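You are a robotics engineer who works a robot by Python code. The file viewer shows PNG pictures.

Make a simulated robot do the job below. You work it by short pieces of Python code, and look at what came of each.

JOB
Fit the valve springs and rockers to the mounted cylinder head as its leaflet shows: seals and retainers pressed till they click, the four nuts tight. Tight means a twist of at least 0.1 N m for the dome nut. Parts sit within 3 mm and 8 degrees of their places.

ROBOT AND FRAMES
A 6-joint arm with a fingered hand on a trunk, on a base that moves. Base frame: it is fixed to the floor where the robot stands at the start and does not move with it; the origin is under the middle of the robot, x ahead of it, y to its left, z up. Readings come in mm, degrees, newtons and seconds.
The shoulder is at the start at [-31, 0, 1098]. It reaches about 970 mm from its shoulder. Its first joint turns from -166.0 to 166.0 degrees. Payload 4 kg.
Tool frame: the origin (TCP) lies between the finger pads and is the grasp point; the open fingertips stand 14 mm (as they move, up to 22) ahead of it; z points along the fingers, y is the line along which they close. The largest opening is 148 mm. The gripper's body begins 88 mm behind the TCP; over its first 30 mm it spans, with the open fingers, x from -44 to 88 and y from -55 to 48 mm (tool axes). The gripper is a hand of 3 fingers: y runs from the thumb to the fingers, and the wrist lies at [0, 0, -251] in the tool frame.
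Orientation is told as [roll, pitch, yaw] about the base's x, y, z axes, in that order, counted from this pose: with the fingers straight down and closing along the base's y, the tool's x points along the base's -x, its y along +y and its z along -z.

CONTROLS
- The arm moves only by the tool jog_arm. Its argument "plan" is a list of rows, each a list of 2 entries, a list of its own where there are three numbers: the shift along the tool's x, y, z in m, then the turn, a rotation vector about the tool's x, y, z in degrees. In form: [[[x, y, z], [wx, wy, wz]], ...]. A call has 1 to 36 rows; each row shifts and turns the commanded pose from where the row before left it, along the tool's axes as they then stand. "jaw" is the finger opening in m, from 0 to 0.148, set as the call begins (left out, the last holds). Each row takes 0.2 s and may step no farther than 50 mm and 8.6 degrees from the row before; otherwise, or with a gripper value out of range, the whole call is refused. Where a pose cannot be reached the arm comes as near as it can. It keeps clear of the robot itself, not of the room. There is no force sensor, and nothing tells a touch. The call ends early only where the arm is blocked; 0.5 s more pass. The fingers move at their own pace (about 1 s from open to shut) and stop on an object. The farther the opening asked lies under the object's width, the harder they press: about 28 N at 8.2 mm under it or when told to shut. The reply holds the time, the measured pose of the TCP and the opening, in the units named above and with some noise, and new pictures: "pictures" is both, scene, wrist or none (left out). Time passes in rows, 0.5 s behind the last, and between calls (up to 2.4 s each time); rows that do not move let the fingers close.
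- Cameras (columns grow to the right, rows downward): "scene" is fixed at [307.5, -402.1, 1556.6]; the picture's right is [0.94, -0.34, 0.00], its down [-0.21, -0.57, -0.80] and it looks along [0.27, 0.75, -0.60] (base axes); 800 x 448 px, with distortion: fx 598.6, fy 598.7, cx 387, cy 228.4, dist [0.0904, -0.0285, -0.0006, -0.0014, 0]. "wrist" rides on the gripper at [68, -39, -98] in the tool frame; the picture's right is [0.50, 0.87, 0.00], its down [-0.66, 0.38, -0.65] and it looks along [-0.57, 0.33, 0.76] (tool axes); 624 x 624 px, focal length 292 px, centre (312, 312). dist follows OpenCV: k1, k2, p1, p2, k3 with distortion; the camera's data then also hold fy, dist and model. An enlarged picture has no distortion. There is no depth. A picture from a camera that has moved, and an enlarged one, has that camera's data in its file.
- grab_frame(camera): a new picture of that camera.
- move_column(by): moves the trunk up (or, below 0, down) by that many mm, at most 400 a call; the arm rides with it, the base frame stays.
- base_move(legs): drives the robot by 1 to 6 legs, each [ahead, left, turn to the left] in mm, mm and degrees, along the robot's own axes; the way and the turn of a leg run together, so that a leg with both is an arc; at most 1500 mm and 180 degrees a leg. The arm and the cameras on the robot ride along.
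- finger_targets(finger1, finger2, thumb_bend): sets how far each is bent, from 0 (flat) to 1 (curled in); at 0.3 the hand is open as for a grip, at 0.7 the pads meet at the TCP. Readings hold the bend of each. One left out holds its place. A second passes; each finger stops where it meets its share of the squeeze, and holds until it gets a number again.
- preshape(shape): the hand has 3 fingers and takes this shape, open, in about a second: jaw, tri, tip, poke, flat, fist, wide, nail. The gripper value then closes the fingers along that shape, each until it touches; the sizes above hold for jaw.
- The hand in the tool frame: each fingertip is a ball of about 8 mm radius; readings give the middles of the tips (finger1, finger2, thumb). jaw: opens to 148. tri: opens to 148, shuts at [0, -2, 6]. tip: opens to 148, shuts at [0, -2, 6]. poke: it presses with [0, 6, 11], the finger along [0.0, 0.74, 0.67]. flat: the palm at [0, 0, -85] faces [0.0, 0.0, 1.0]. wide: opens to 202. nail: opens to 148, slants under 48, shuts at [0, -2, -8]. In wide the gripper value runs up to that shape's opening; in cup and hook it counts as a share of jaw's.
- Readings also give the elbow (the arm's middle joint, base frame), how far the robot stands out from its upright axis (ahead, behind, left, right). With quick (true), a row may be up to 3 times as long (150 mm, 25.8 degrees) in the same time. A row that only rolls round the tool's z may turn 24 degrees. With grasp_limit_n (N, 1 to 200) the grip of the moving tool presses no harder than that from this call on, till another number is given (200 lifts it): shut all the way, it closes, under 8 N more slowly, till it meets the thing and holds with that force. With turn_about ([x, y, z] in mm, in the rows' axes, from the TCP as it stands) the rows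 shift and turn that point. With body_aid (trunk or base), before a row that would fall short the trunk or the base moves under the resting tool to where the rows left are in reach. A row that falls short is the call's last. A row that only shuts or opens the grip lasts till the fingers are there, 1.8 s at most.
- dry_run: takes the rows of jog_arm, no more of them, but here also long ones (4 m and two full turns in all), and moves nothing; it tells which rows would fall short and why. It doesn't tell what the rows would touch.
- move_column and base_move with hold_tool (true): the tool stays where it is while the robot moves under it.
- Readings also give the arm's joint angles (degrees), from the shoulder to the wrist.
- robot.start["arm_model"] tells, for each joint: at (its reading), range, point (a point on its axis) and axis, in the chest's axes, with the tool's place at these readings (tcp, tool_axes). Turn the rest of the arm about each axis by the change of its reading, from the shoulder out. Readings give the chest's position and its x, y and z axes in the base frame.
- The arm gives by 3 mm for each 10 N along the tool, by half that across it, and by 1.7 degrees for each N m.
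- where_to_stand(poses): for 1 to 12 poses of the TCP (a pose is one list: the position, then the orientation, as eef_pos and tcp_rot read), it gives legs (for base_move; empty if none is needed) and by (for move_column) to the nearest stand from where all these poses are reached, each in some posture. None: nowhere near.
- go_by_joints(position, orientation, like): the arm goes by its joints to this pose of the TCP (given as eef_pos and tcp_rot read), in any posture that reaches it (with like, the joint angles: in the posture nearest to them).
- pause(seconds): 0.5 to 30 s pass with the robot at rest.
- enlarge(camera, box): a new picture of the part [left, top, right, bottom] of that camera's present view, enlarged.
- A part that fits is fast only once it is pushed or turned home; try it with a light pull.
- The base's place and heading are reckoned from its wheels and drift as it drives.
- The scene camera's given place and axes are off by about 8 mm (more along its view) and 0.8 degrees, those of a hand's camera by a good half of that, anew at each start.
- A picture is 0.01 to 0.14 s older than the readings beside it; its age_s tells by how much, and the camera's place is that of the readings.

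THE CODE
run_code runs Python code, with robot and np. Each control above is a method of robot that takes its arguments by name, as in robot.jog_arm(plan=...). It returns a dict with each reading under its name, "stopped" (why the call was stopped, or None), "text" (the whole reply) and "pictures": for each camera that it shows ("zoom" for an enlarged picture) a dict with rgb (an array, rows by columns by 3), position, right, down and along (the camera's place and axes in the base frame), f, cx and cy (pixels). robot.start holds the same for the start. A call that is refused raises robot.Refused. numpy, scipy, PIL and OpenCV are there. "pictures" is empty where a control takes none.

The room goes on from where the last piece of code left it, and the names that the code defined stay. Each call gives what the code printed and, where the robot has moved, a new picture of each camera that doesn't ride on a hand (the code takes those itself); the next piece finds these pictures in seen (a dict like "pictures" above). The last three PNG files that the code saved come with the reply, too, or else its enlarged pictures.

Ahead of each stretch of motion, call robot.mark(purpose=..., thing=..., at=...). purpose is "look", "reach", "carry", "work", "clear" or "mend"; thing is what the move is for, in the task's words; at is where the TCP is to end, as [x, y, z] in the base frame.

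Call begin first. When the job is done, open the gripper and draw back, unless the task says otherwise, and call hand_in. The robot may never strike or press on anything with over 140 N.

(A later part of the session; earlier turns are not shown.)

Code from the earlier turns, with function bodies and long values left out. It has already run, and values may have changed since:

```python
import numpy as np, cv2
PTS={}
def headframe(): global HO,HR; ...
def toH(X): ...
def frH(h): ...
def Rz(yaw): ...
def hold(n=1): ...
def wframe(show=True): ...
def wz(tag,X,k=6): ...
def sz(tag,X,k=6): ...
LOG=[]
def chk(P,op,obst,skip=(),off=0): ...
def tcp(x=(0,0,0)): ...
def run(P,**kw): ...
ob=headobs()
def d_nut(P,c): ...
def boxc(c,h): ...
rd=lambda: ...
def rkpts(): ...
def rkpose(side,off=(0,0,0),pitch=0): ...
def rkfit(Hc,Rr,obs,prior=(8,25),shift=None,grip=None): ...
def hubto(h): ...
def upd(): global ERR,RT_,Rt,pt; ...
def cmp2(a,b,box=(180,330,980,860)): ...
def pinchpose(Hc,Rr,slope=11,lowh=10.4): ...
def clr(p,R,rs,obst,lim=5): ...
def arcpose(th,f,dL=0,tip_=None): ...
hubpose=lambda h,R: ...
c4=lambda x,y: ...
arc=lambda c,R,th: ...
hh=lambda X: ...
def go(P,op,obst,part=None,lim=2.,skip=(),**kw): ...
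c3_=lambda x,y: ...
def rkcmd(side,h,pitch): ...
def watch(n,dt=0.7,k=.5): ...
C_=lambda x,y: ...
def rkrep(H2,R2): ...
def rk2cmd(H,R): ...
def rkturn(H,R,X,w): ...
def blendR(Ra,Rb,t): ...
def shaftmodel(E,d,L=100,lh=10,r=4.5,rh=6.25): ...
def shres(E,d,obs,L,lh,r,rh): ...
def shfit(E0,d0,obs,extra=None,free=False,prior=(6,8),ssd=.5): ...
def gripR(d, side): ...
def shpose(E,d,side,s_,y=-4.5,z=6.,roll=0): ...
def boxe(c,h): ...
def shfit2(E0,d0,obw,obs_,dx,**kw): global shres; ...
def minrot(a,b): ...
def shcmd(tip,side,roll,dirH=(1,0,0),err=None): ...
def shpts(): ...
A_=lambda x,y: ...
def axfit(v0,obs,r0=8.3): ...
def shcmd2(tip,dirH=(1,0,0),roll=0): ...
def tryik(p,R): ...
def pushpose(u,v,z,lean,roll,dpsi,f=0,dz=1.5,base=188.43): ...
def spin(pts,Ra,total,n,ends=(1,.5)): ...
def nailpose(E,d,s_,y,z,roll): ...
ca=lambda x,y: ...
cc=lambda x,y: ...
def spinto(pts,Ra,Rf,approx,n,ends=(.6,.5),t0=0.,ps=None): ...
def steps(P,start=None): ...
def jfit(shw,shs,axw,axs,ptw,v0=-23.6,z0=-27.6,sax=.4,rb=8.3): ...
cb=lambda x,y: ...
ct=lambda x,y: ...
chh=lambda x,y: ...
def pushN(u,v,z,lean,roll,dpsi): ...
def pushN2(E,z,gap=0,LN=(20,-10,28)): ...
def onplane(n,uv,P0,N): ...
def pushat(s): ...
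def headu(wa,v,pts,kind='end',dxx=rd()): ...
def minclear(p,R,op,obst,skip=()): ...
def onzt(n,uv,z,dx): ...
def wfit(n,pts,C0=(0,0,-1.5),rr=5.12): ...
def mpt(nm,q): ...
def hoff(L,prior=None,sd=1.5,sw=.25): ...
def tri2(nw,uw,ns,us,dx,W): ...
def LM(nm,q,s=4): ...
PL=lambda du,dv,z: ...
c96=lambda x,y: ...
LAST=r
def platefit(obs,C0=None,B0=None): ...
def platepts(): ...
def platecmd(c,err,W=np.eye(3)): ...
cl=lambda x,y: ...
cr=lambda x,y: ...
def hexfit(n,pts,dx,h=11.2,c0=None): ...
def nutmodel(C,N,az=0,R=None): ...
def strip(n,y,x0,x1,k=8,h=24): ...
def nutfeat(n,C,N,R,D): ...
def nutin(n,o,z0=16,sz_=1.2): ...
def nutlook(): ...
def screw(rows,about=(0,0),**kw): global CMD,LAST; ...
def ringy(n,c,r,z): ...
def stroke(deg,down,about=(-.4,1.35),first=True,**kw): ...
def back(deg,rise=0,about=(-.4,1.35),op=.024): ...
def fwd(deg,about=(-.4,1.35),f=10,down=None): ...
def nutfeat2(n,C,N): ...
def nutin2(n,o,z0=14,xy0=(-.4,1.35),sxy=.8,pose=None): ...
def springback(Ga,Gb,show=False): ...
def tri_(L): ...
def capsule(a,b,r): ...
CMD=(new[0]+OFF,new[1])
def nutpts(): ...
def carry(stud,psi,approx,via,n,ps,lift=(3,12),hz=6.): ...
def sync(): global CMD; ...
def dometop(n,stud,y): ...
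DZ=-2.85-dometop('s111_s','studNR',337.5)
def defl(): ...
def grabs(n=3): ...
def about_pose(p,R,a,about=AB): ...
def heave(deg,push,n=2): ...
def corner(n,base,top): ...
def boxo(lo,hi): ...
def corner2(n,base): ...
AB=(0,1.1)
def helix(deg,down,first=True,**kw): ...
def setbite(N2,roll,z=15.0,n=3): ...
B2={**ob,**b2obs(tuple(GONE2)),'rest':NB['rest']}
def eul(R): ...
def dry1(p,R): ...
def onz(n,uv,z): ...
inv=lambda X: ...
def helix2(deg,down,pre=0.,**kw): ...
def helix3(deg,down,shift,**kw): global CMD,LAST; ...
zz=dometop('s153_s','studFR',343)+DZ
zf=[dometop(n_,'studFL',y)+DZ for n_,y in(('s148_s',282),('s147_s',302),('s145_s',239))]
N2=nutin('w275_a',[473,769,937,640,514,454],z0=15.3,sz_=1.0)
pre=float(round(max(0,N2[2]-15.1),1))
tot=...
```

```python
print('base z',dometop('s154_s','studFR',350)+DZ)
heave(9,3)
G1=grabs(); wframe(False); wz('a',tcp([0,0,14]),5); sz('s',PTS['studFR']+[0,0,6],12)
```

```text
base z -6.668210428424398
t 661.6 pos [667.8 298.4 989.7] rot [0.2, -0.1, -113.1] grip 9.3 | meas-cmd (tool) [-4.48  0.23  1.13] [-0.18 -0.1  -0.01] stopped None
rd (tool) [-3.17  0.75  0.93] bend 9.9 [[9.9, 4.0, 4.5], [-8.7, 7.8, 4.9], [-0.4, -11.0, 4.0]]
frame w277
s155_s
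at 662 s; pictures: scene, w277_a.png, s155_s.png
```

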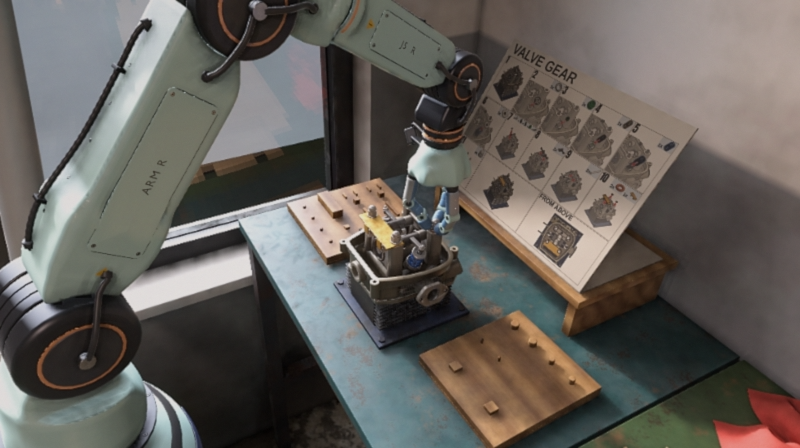

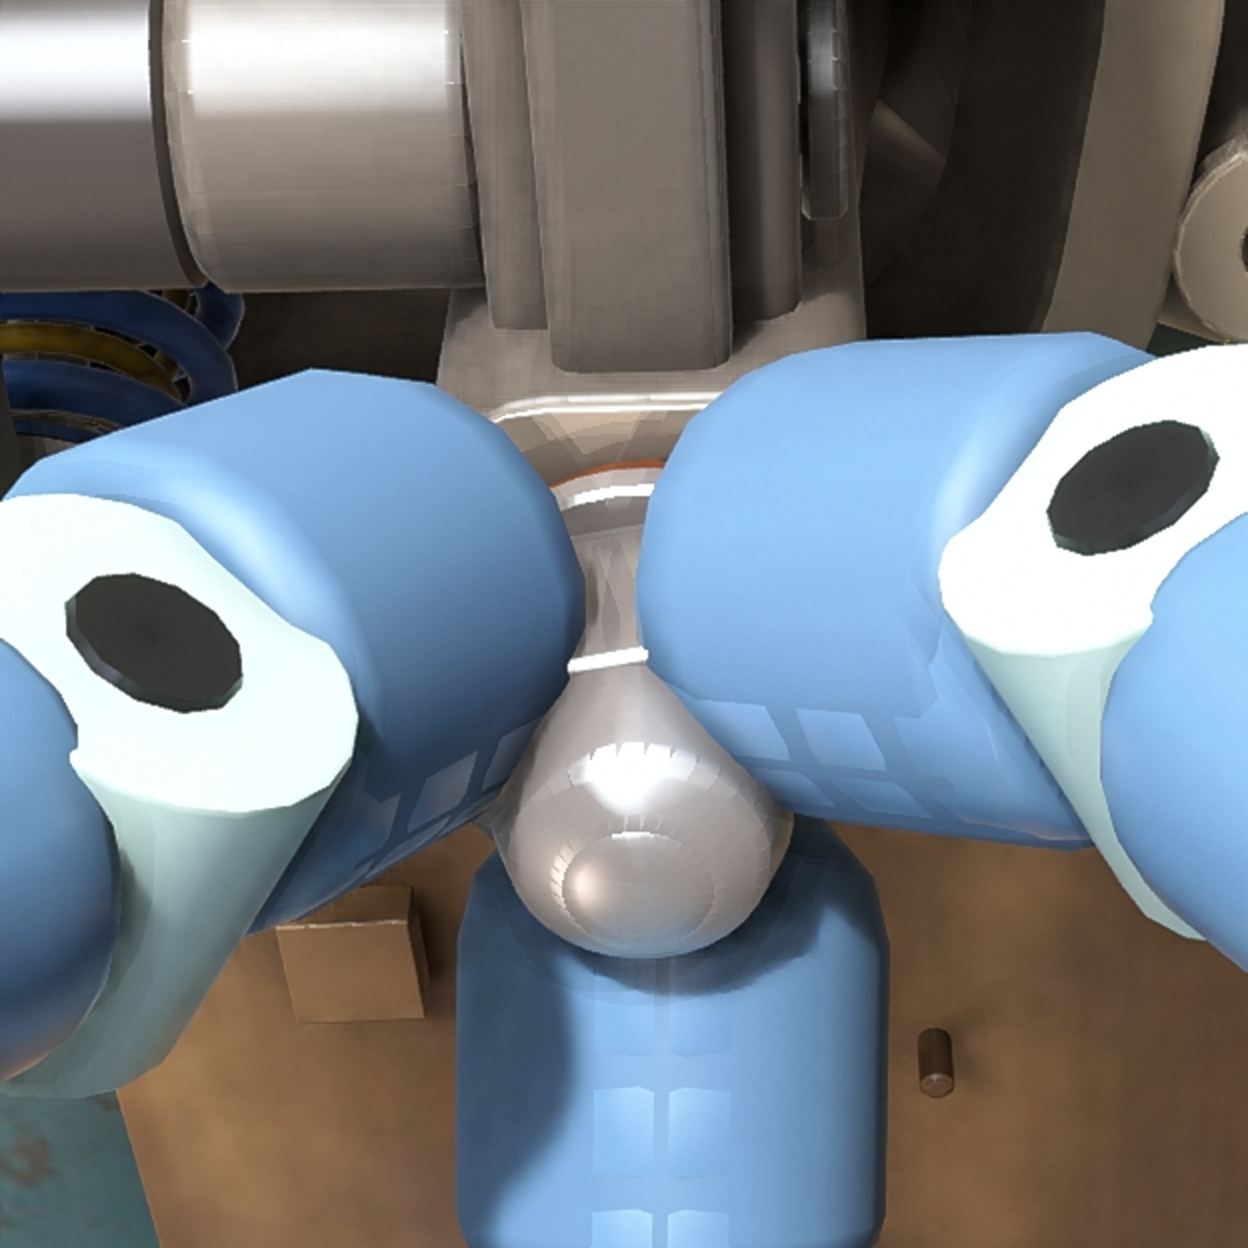

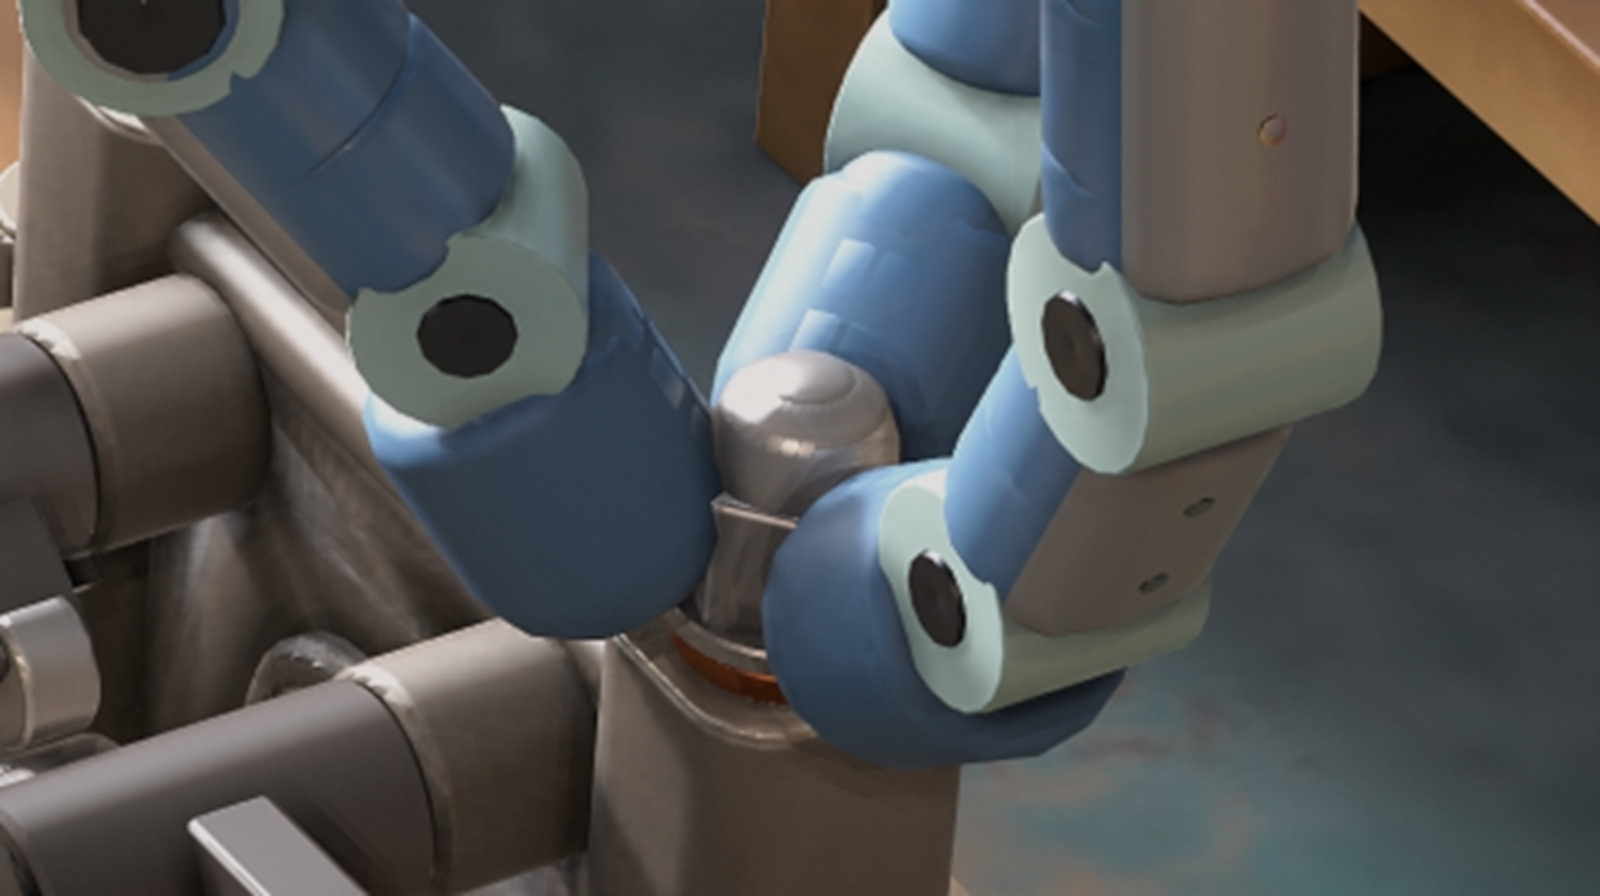

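```python
def turn_on(deg):
    # about the nut's true axis: the command stands 3 mm beside it
    global AB
    screw([(0,deg)],about=(AB[0],AB[1])); print('bend',round(defl(),1),'rd tool',(rd()@CMD[1]).round(1))
for i in range(3):
    screw([(0,10)],about=(-3.,1.1)); print('bend',round(defl(),1),'rd tool',(rd()@CMD[1]).round(1))
    if defl()>11.5: break
wframe(False); wz('a',tcp([0,0,14]),5); sz('s',PTS['studFR']+[0,0,6],12)
```

```text
t 662.3 stopped None rd [-1.55 -2.94 -0.93] rot err [-0.28  0.09 -0.21] j7 54.3 tips [[9.9, 4.0, 4.5], [-8.7, 7.8, 4.9], [-0.4, -11.0, 4.0]]
bend 9.9 rd tool [-3.2  0.8  0.9]
t 663.0 stopped None rd [-2.1  -2.38 -0.74] rot err [-0.08  0.29 -0.21] j7 63.9 tips [[9.9, 4.0, 4.5], [-8.7, 7.8, 4.9], [-0.4, -11.0, 4.0]]
bend 9.9 rd tool [-3.1  0.6  0.7]
t 663.8 stopped None rd [-2.73 -1.92 -0.94] rot err [ 0.02  0.19 -0.11] j7 74.0 tips [[10.8, 3.9, 5.8], [-8.7, 7.8, 4.9], [-0.4, -11.0, 4.0]]
bend 11.0 rd tool [-3.3  0.4  0.9]
frame w278
s156_s
at 664 s; pictures: scene, w278_a.png, s156_s.png
```

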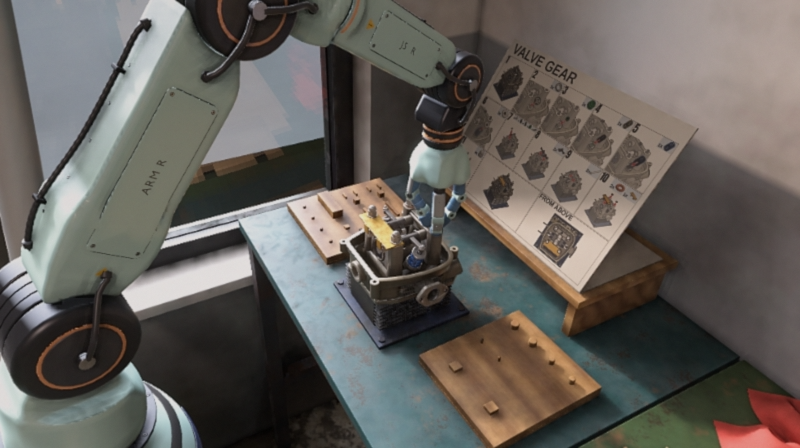

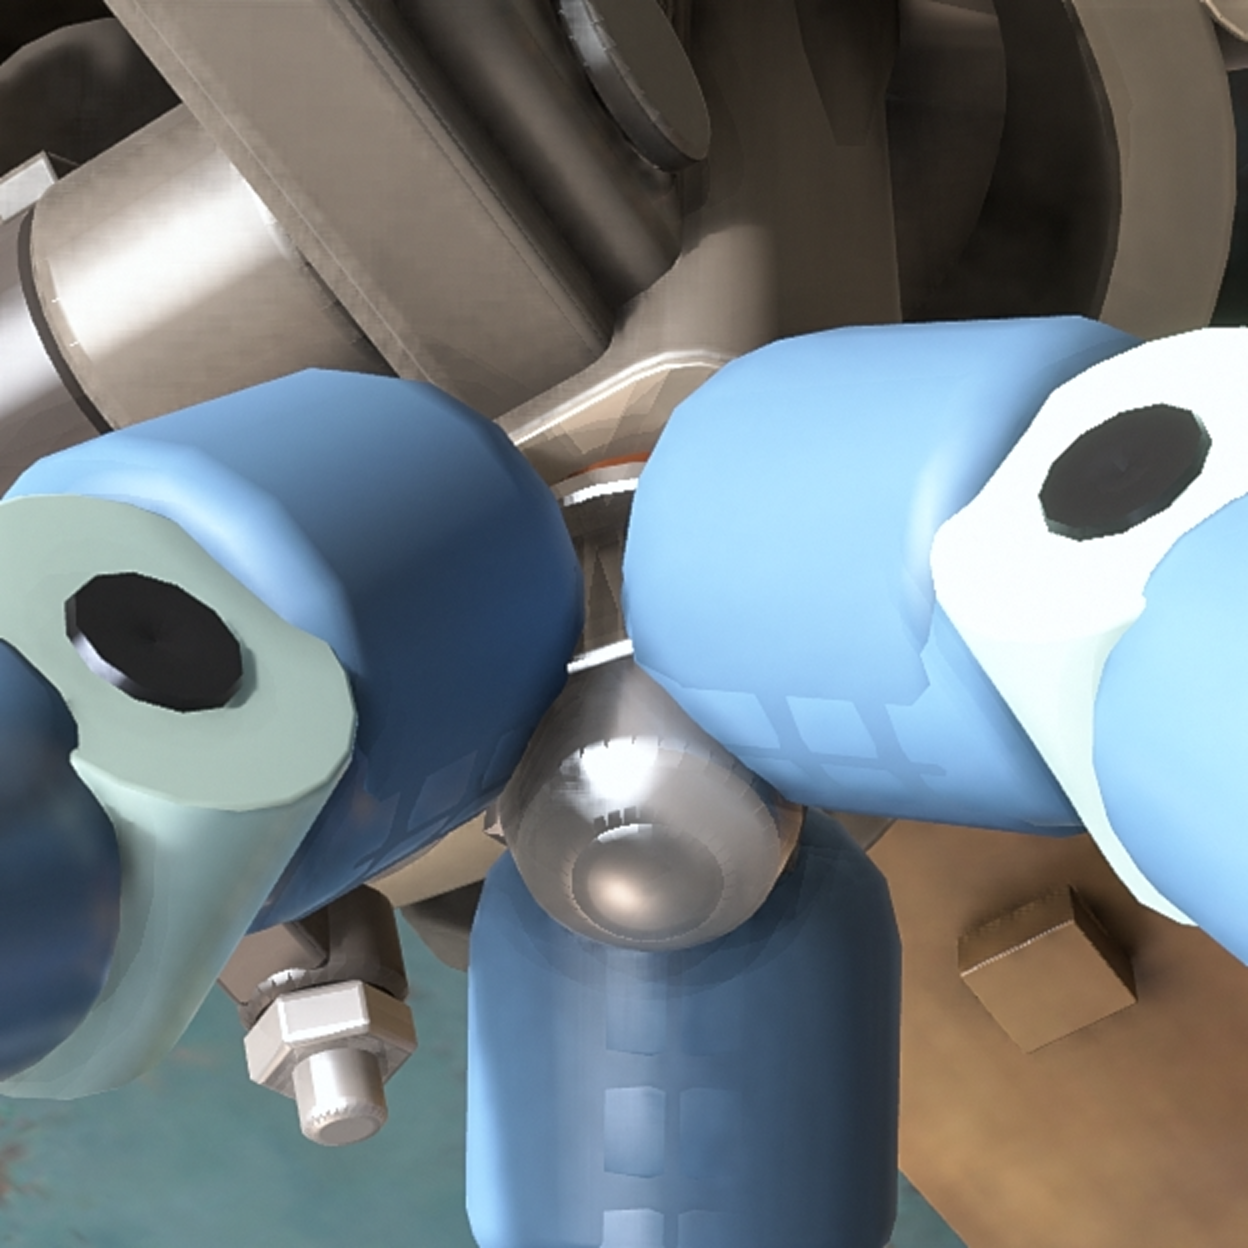

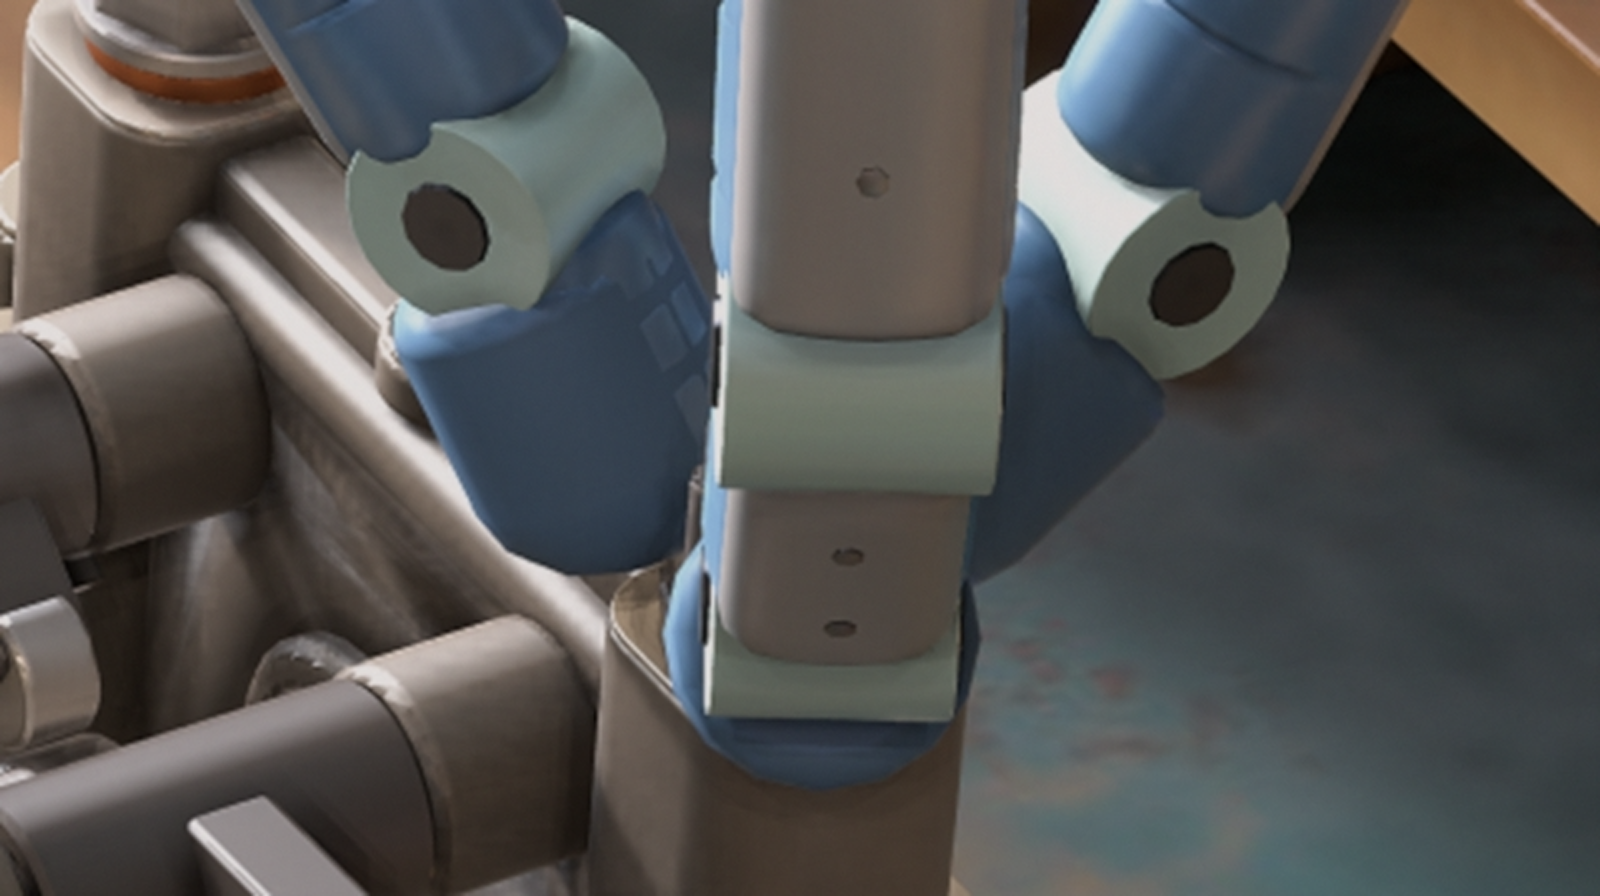

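```python
G1=grabs(4)
run(hold(2),jaw=.031)
G2=grabs(4); w=springback(G1,G2); print('twist about',round(w[2]/1.7,3),'N m', rd()@CMD[1])
wframe(False); wz('a',tcp([0,0,14]),5); sz('s',PTS['studFR']+[0,0,6],12)
```

```text
t 665.2 pos [670.4 302.  991.3] rot [-0.1, 0.1, -143.3] grip 32.2 | meas-cmd (tool) [-0.48 -0.23 -0.46] [0.12 0.09 0.19] stopped None
435 points; turn of the hand on release (tool axes, deg) [0.04 0.03 0.27] sd [0.01 0.01 0.01] median res 0.092
twist about 0.156 N m [ 0.92 -0.43 -0.66]
frame w279
s157_s
at 665 s; pictures: scene, w279_a.png, s157_s.png
```

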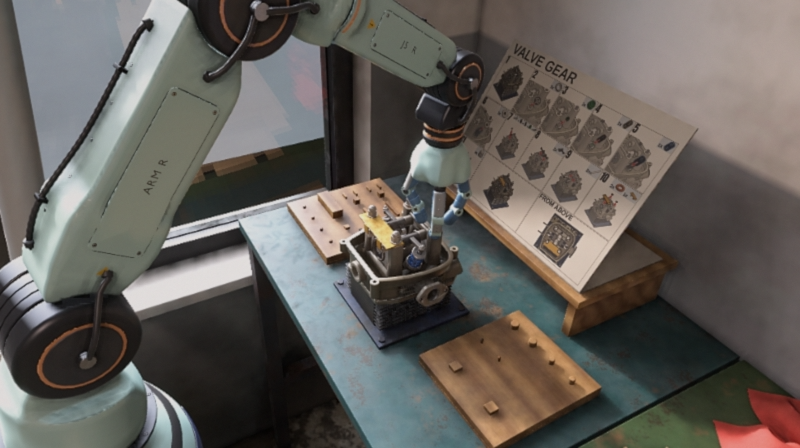

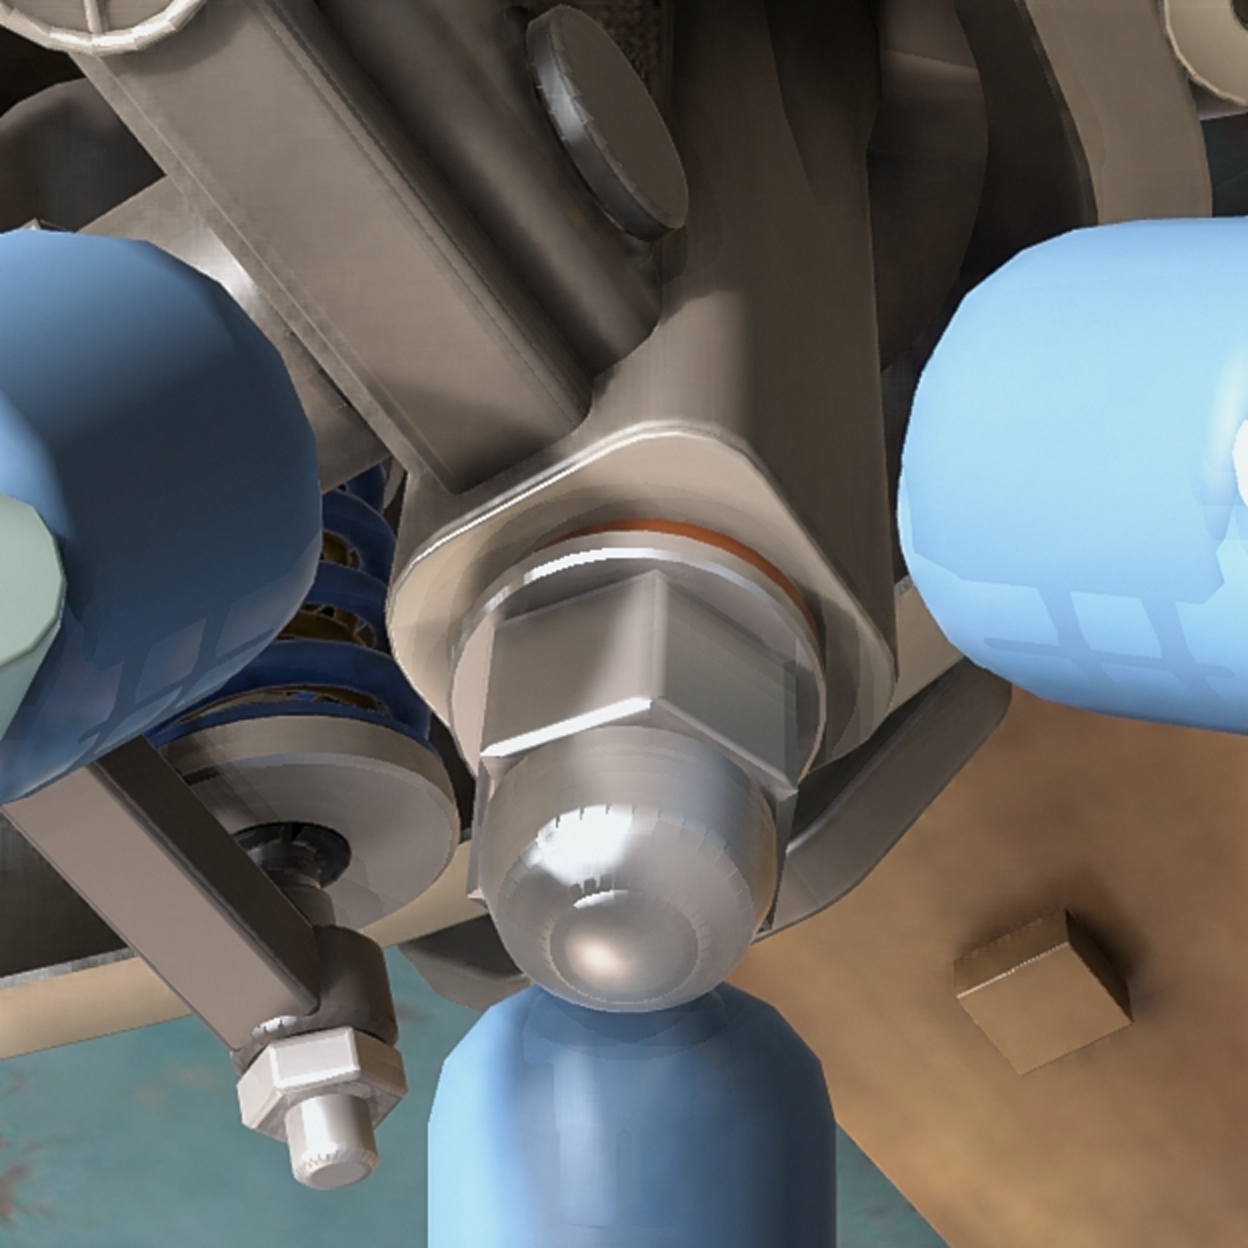

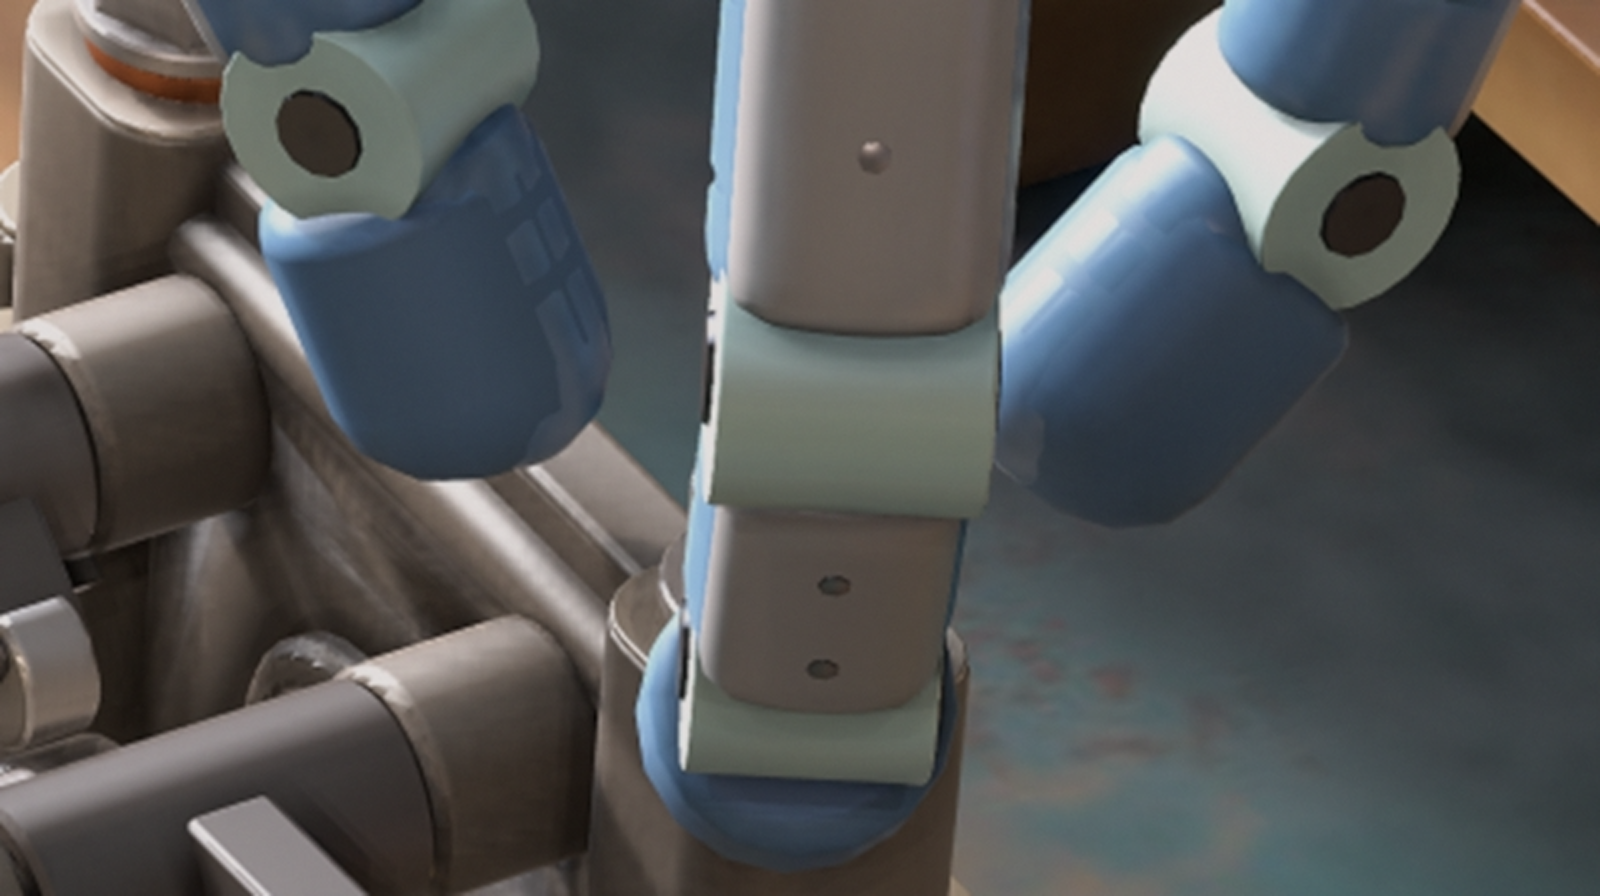

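```python
sync(); N2=nutin2('w279_a',[481,776,1011,449,825,531],z0=14.5,xy0=(-3.3,1.2),sxy=1.)
p,R=CMD; Xf=p+R@N2; print('FR nut by CMD',toH(Xf).round(2),'CMD',toH(p).round(2))
ob['fitFR']=B2['fitFR']=lambda P:d_nut(toH(P),[37.14,-40.12,-7.])
psi=-146; R2=Rz(psi)
off=(Xf-PTS['studFR'])*[1,1,0]; print('offset',off@HR)
tgt=PTS['studNR']*[1,1,0]+off*.7+[0,0,HO[2]-6.3]-R2@np.array([AB[0],AB[1],15.3])
c=Xf-R@np.array([0,1.1,N2[2]])
zt=HO[2]+36
P=[(p+(c-p)*.8+[0,0,8],R),(np.r_[c[:2],zt-9],R)]+spinto([np.r_[c[:2],zt-9],np.r_[c[:2]*.82+tgt[:2]*.18,zt],np.r_[c[:2]*.2+tgt[:2]*.8,zt],np.r_[tgt[:2],zt-9]],R,R2,3,6,ends=(.8,.7),ps=[0,.25,.75,1])+[(tgt+[0,0,9],R2),(tgt+[0,0,2.5],R2),(tgt,R2)]
for q in P: print(toH(q[0]).round(1),end=' ')
print(); chk(P,31,B2,()); chk(P[1:],31,B2,('fitFR','fitNR'))
print([ (a,minclear(*about_pose(tgt,R2,a),12,B2,('fitNR','studNR'))) for a in (0,10,20,30)])
```

```text
drift [0.01 0.06 0.03] CMD [ 39.35 -36.29   7.56]
nut base in tool [-4.07  2.91 15.22] sd [0.18 0.09 0.26] res [ 0.1  0.7 -2.  -3.3  2.4  2. ]
FR nut by CMD [ 37.17 -40.79  -7.66] CMD [ 39.35 -36.29   7.56]
offset [ 0.03 -0.67  0.  ]
[ 37.2 -39.1  15.6] [ 36.6 -39.8  27. ] [ 30.  -39.8  33. ] [ 17.3 -39.7  37.6] [ -0.4 -39.7  39. ] [-17.9 -39.6  37.3] [-31.  -39.5  32.3] [-37.5 -39.5  27. ] [-37.5 -39.5  18. ] [-37.5 -39.5  11.5] [-37.5 -39.5   9. ] 
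rows 11 least clearance (3.0, 'plateH:f2.0', 10)
rows 10 least clearance (3.0, 'plateH:f2.0', 9)
[(0, (3.0, 'plateH')), (10, (3.0, 'plateH')), (20, (3.0, 'plateH')), (30, (3.0, 'plateH'))]
at 665 s; pictures: scene
```

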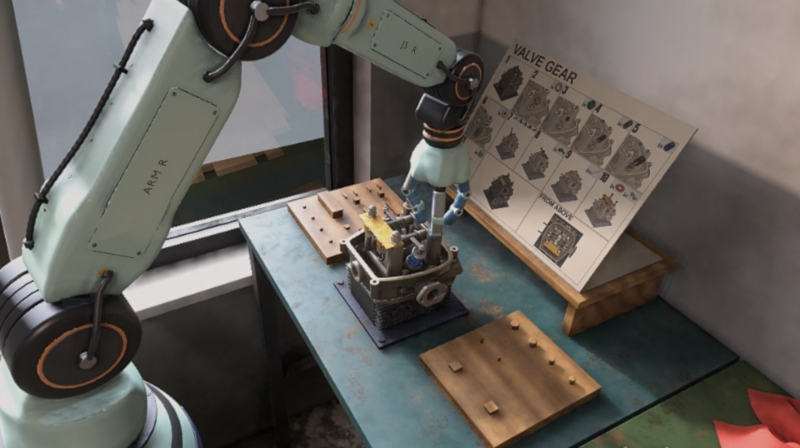

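```python
P[-1]=(tgt-[0,0,.5],R2)
robot.mark(purpose='reach',thing='first dome nut',at=P[-1][0].round(0).tolist())
go(P,31,B2,jaw=.031); print(rd()@HR); sync()
wframe(False); wz('a',tcp([0,0,14]),5); sz('s',frH([0,-20,0]),7)
```

```text
rows 11 least clearance (2.5, 'plateH:f2.0', 10)
t 667.7 pos [595.4 287.7 990.6] rot [0.1, 0.1, -146.0] grip 32.1 | meas-cmd (tool) [-0.01  0.03  1.21] [-0.1  0.1  0. ] stopped None
[ 1.14  0.81 -1.01]
   drift [-0.13 -0.08 -0.02] CMD [-37.61 -39.58   8.48]
frame w280
s158_s
at 668 s; pictures: scene, w280_a.png, s158_s.png
```

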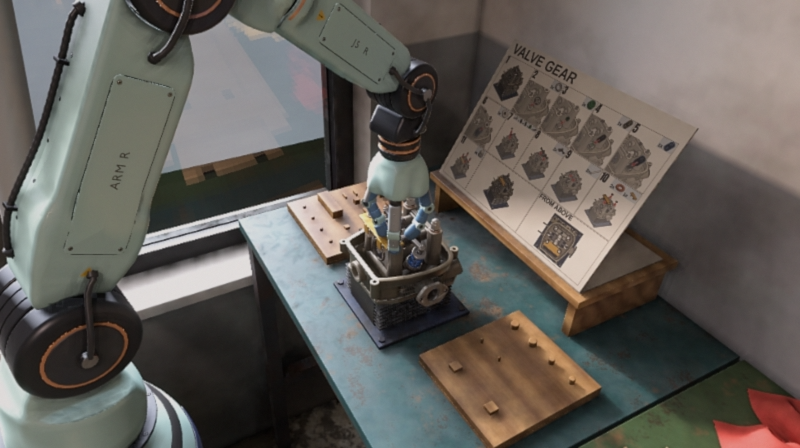

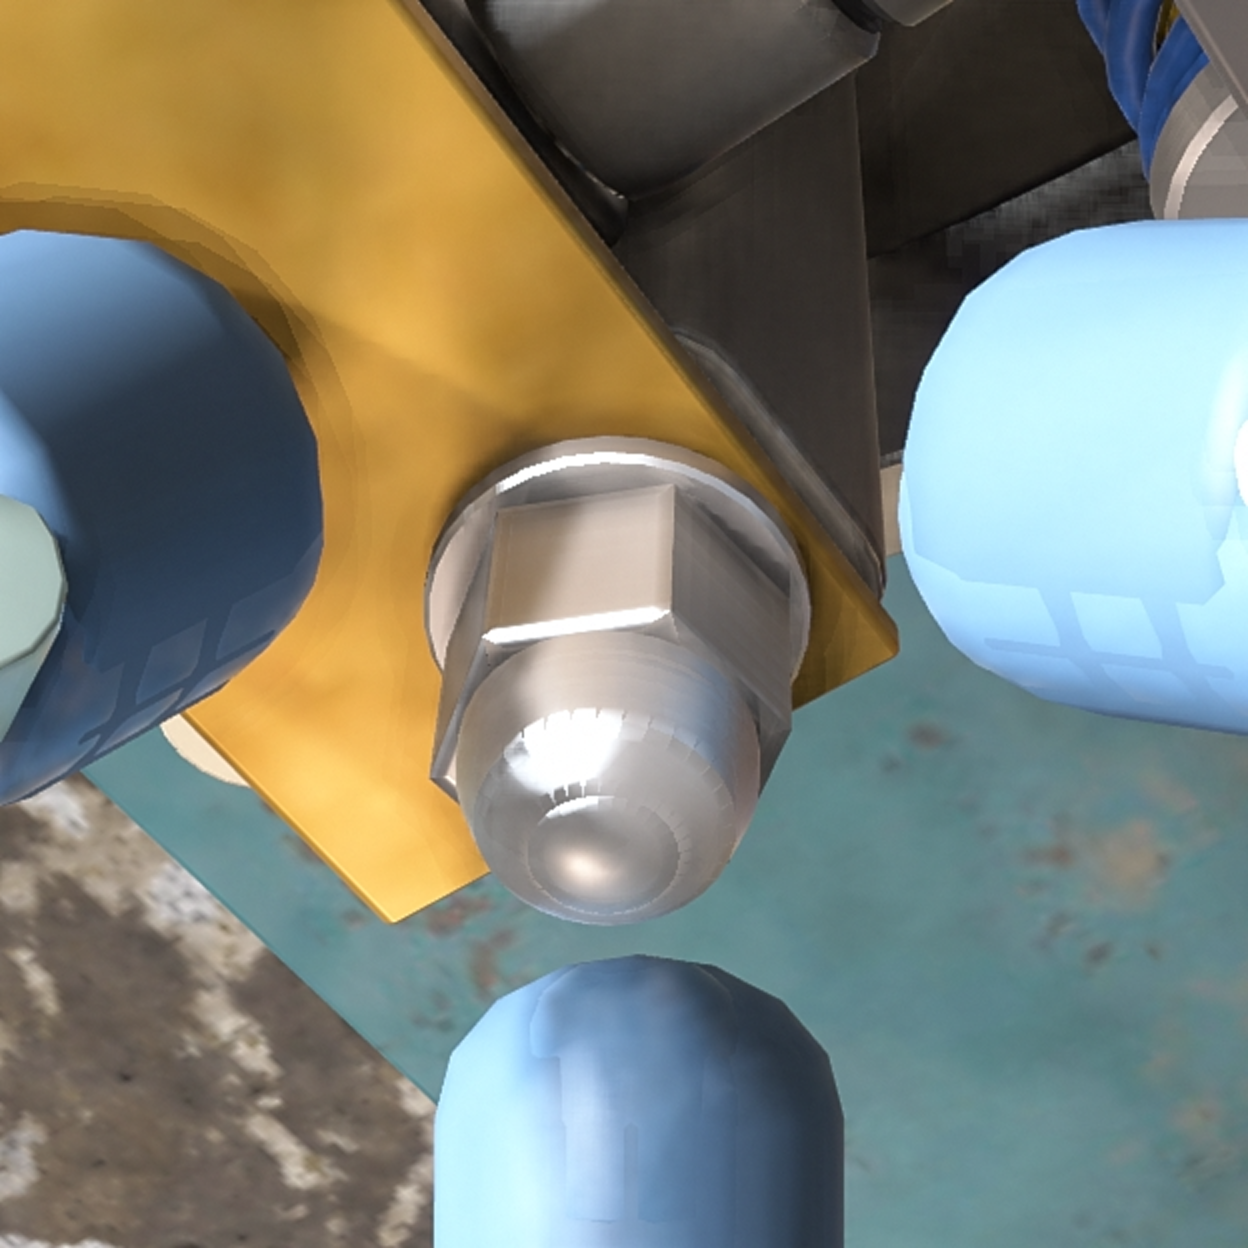

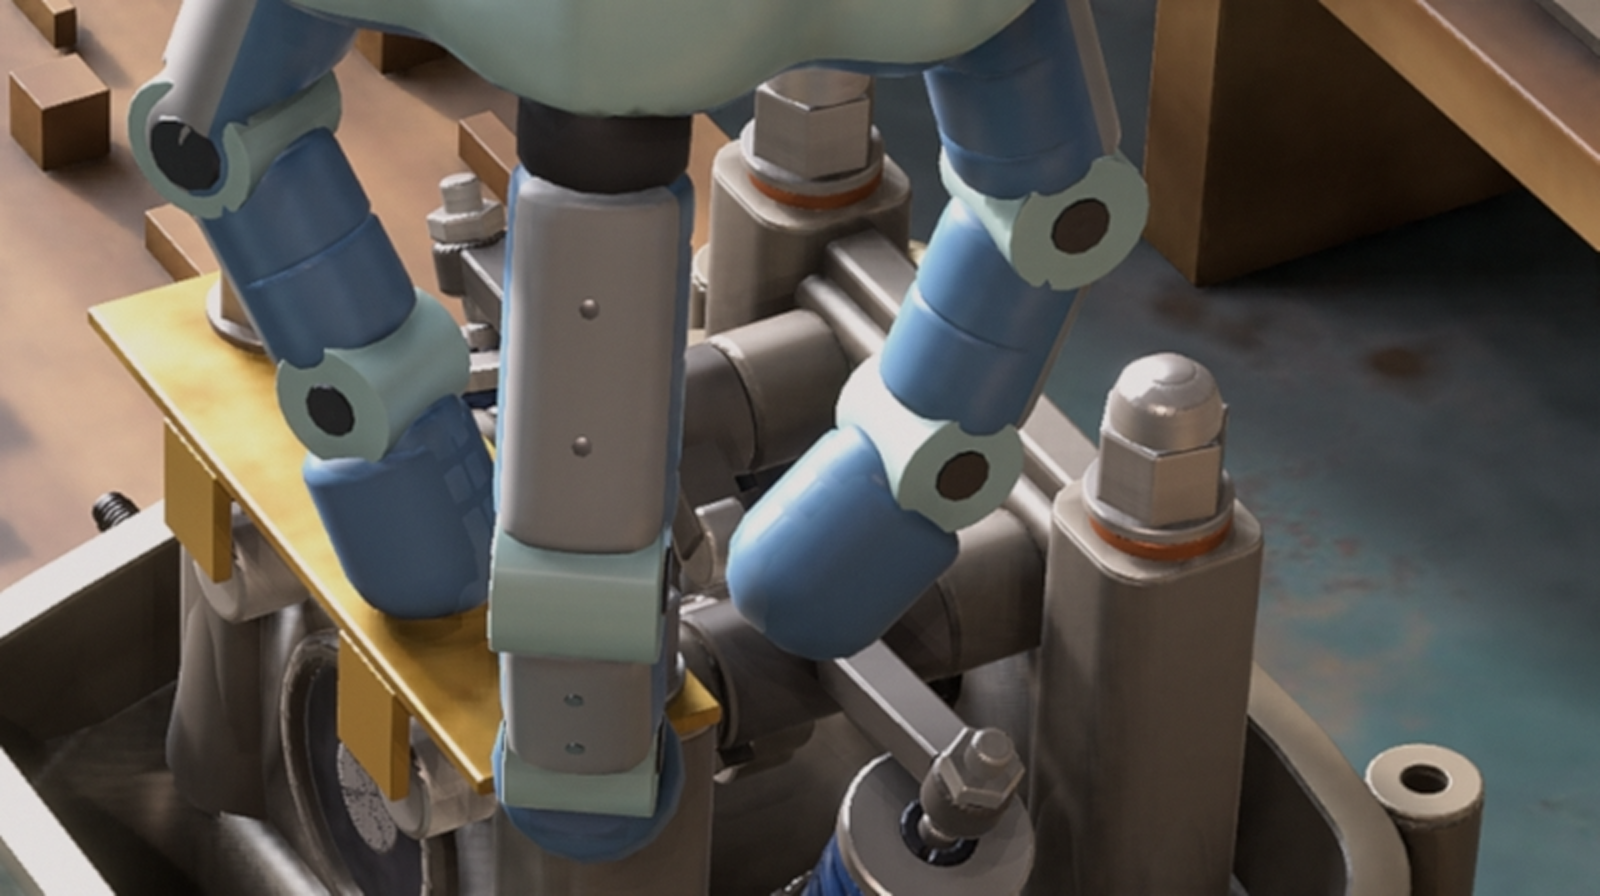

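```python
N2=nutin('w280_a',[456,760,925,621,498,436],z0=15.2,sz_=.8)
p,R=CMD; q=p+R@np.array([N2[0]-AB[0],N2[1]-AB[1],0.]); print((q-p)@HR)
robot.mark(purpose='work',thing='first dome nut',at=q.round(0).tolist())
run([(q,R)],jaw=.024)
run(hold(2),jaw=0,grasp_limit_n=200); print('bend',defl(),rd()@CMD[1],LAST['grip_width'])
heave(9,3)
wframe(False); wz('a',tcp([0,0,14]),5)
```

```text
nut base in tool [ 0.26 -0.4  14.73] tilt [ 0.3 -0.4] sd [0.24 0.26 0.29 0.79 1.25] res [-0.4  0.4 -0.5  0.3 -1.   1.1]
[-0.41  1.46 -0.  ]
t 668.3 pos [594.1 288.2 990.1] rot [0.1, 0.0, -145.9] grip 24.9 | meas-cmd (tool) [-0.91  0.37  1.69] [-0.08 -0.01 -0.12] stopped None
t 669.4 pos [594.  288.4 989.8] rot [0.1, 0.1, -145.9] grip 21.6 | meas-cmd (tool) [-0.88  0.15  1.99] [-0.08  0.09 -0.12] stopped None
bend 3.7574305215258477 [ 0.5  -0.12  1.79] 21.6
t 670.2 pos [594.9 287.8 990.4] rot [0.1, -0.2, -154.6] grip 21.6 | meas-cmd (tool) [-3.46  1.22  1.39] [-0.09 -0.22 -0.42] stopped None
rd (tool) [-2.13  0.74  1.19] bend 11.3 [[11.9, 4.4, 3.5], [-8.6, 8.0, 2.2], [0.0, -12.0, 2.3]]
frame w281
at 670 s; pictures: scene, w281_a.png
```

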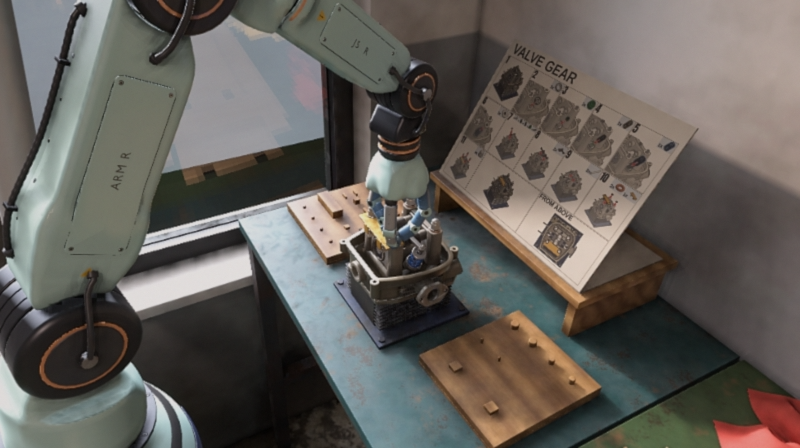

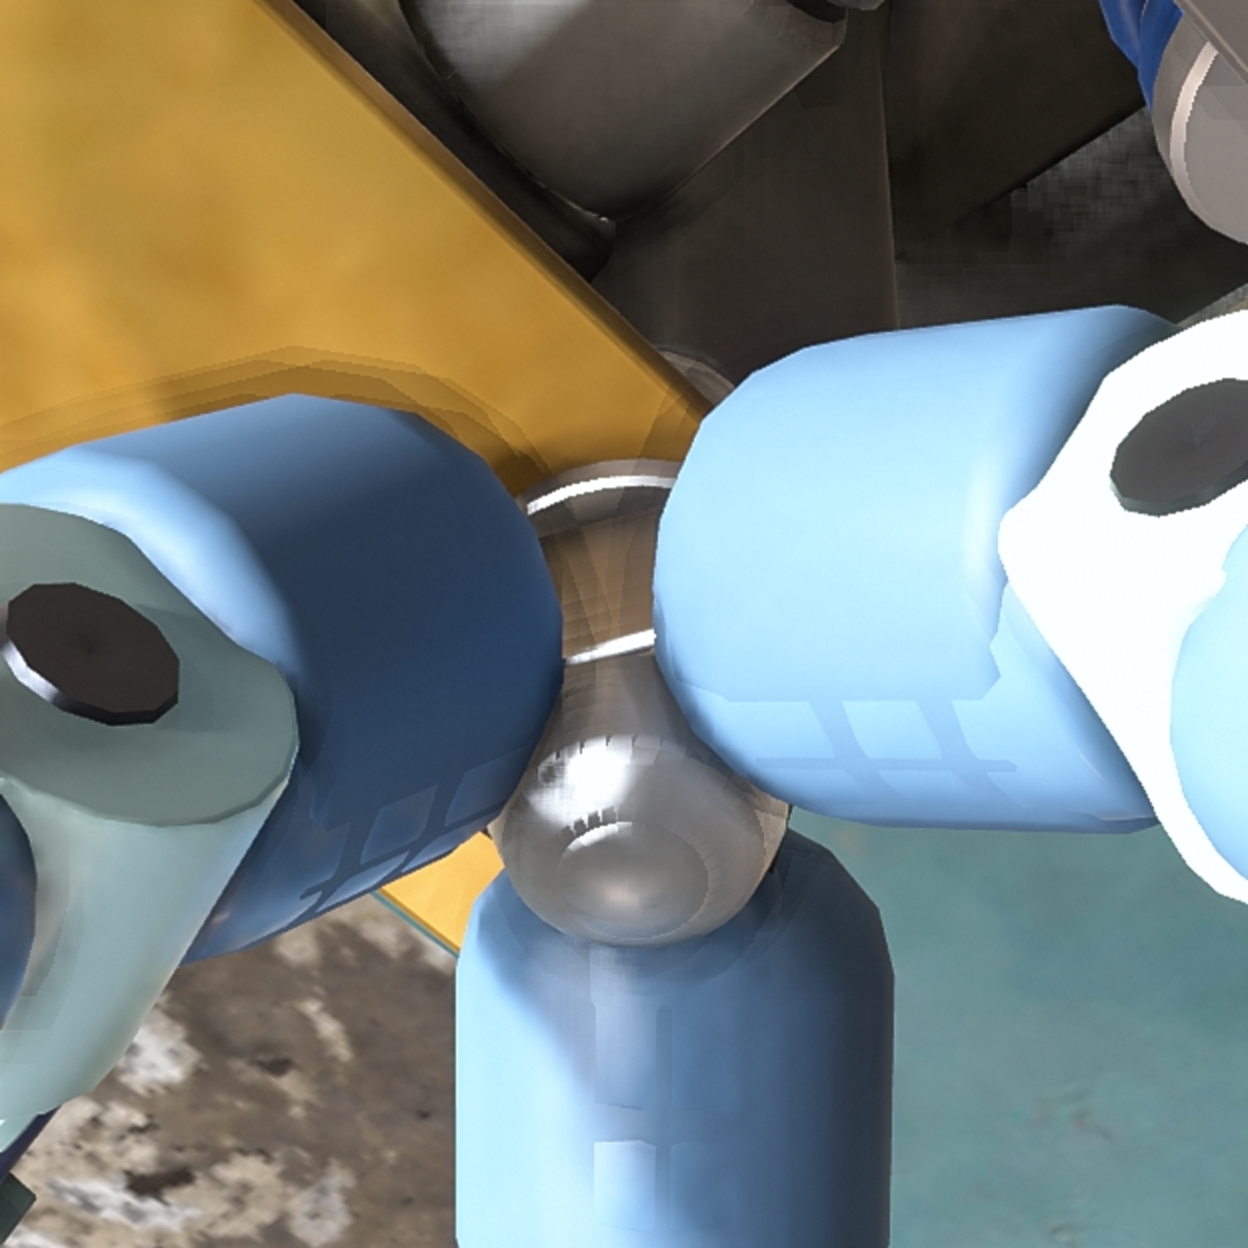

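```python
G1=grabs(4)
run(hold(2),jaw=.033)
G2=grabs(4); w=springback(G1,G2); print('twist about',round(w[2]/1.7,3),'N m', rd()@CMD[1], LAST['fingertips'])
wframe(False); wz('a',tcp([0,0,14]),5)
```

```text
t 671.5 pos [596.1 288.7 991.5] rot [0.1, 0.0, -154.9] grip 30.2 | meas-cmd (tool) [-1.99  0.91  0.29] [-0.08 -0.02 -0.12] stopped None
493 points; turn of the hand on release (tool axes, deg) [0.   0.14 0.23] sd [0.01 0.01 0.01] median res 0.079
twist about 0.135 N m [-0.66  0.43  0.09] [[16.2, 7.7, 3.4], [-14.0, 9.8, 2.3], [-0.1, -16.9, 3.8]]
frame w282
at 672 s; pictures: scene, w282_a.png
```

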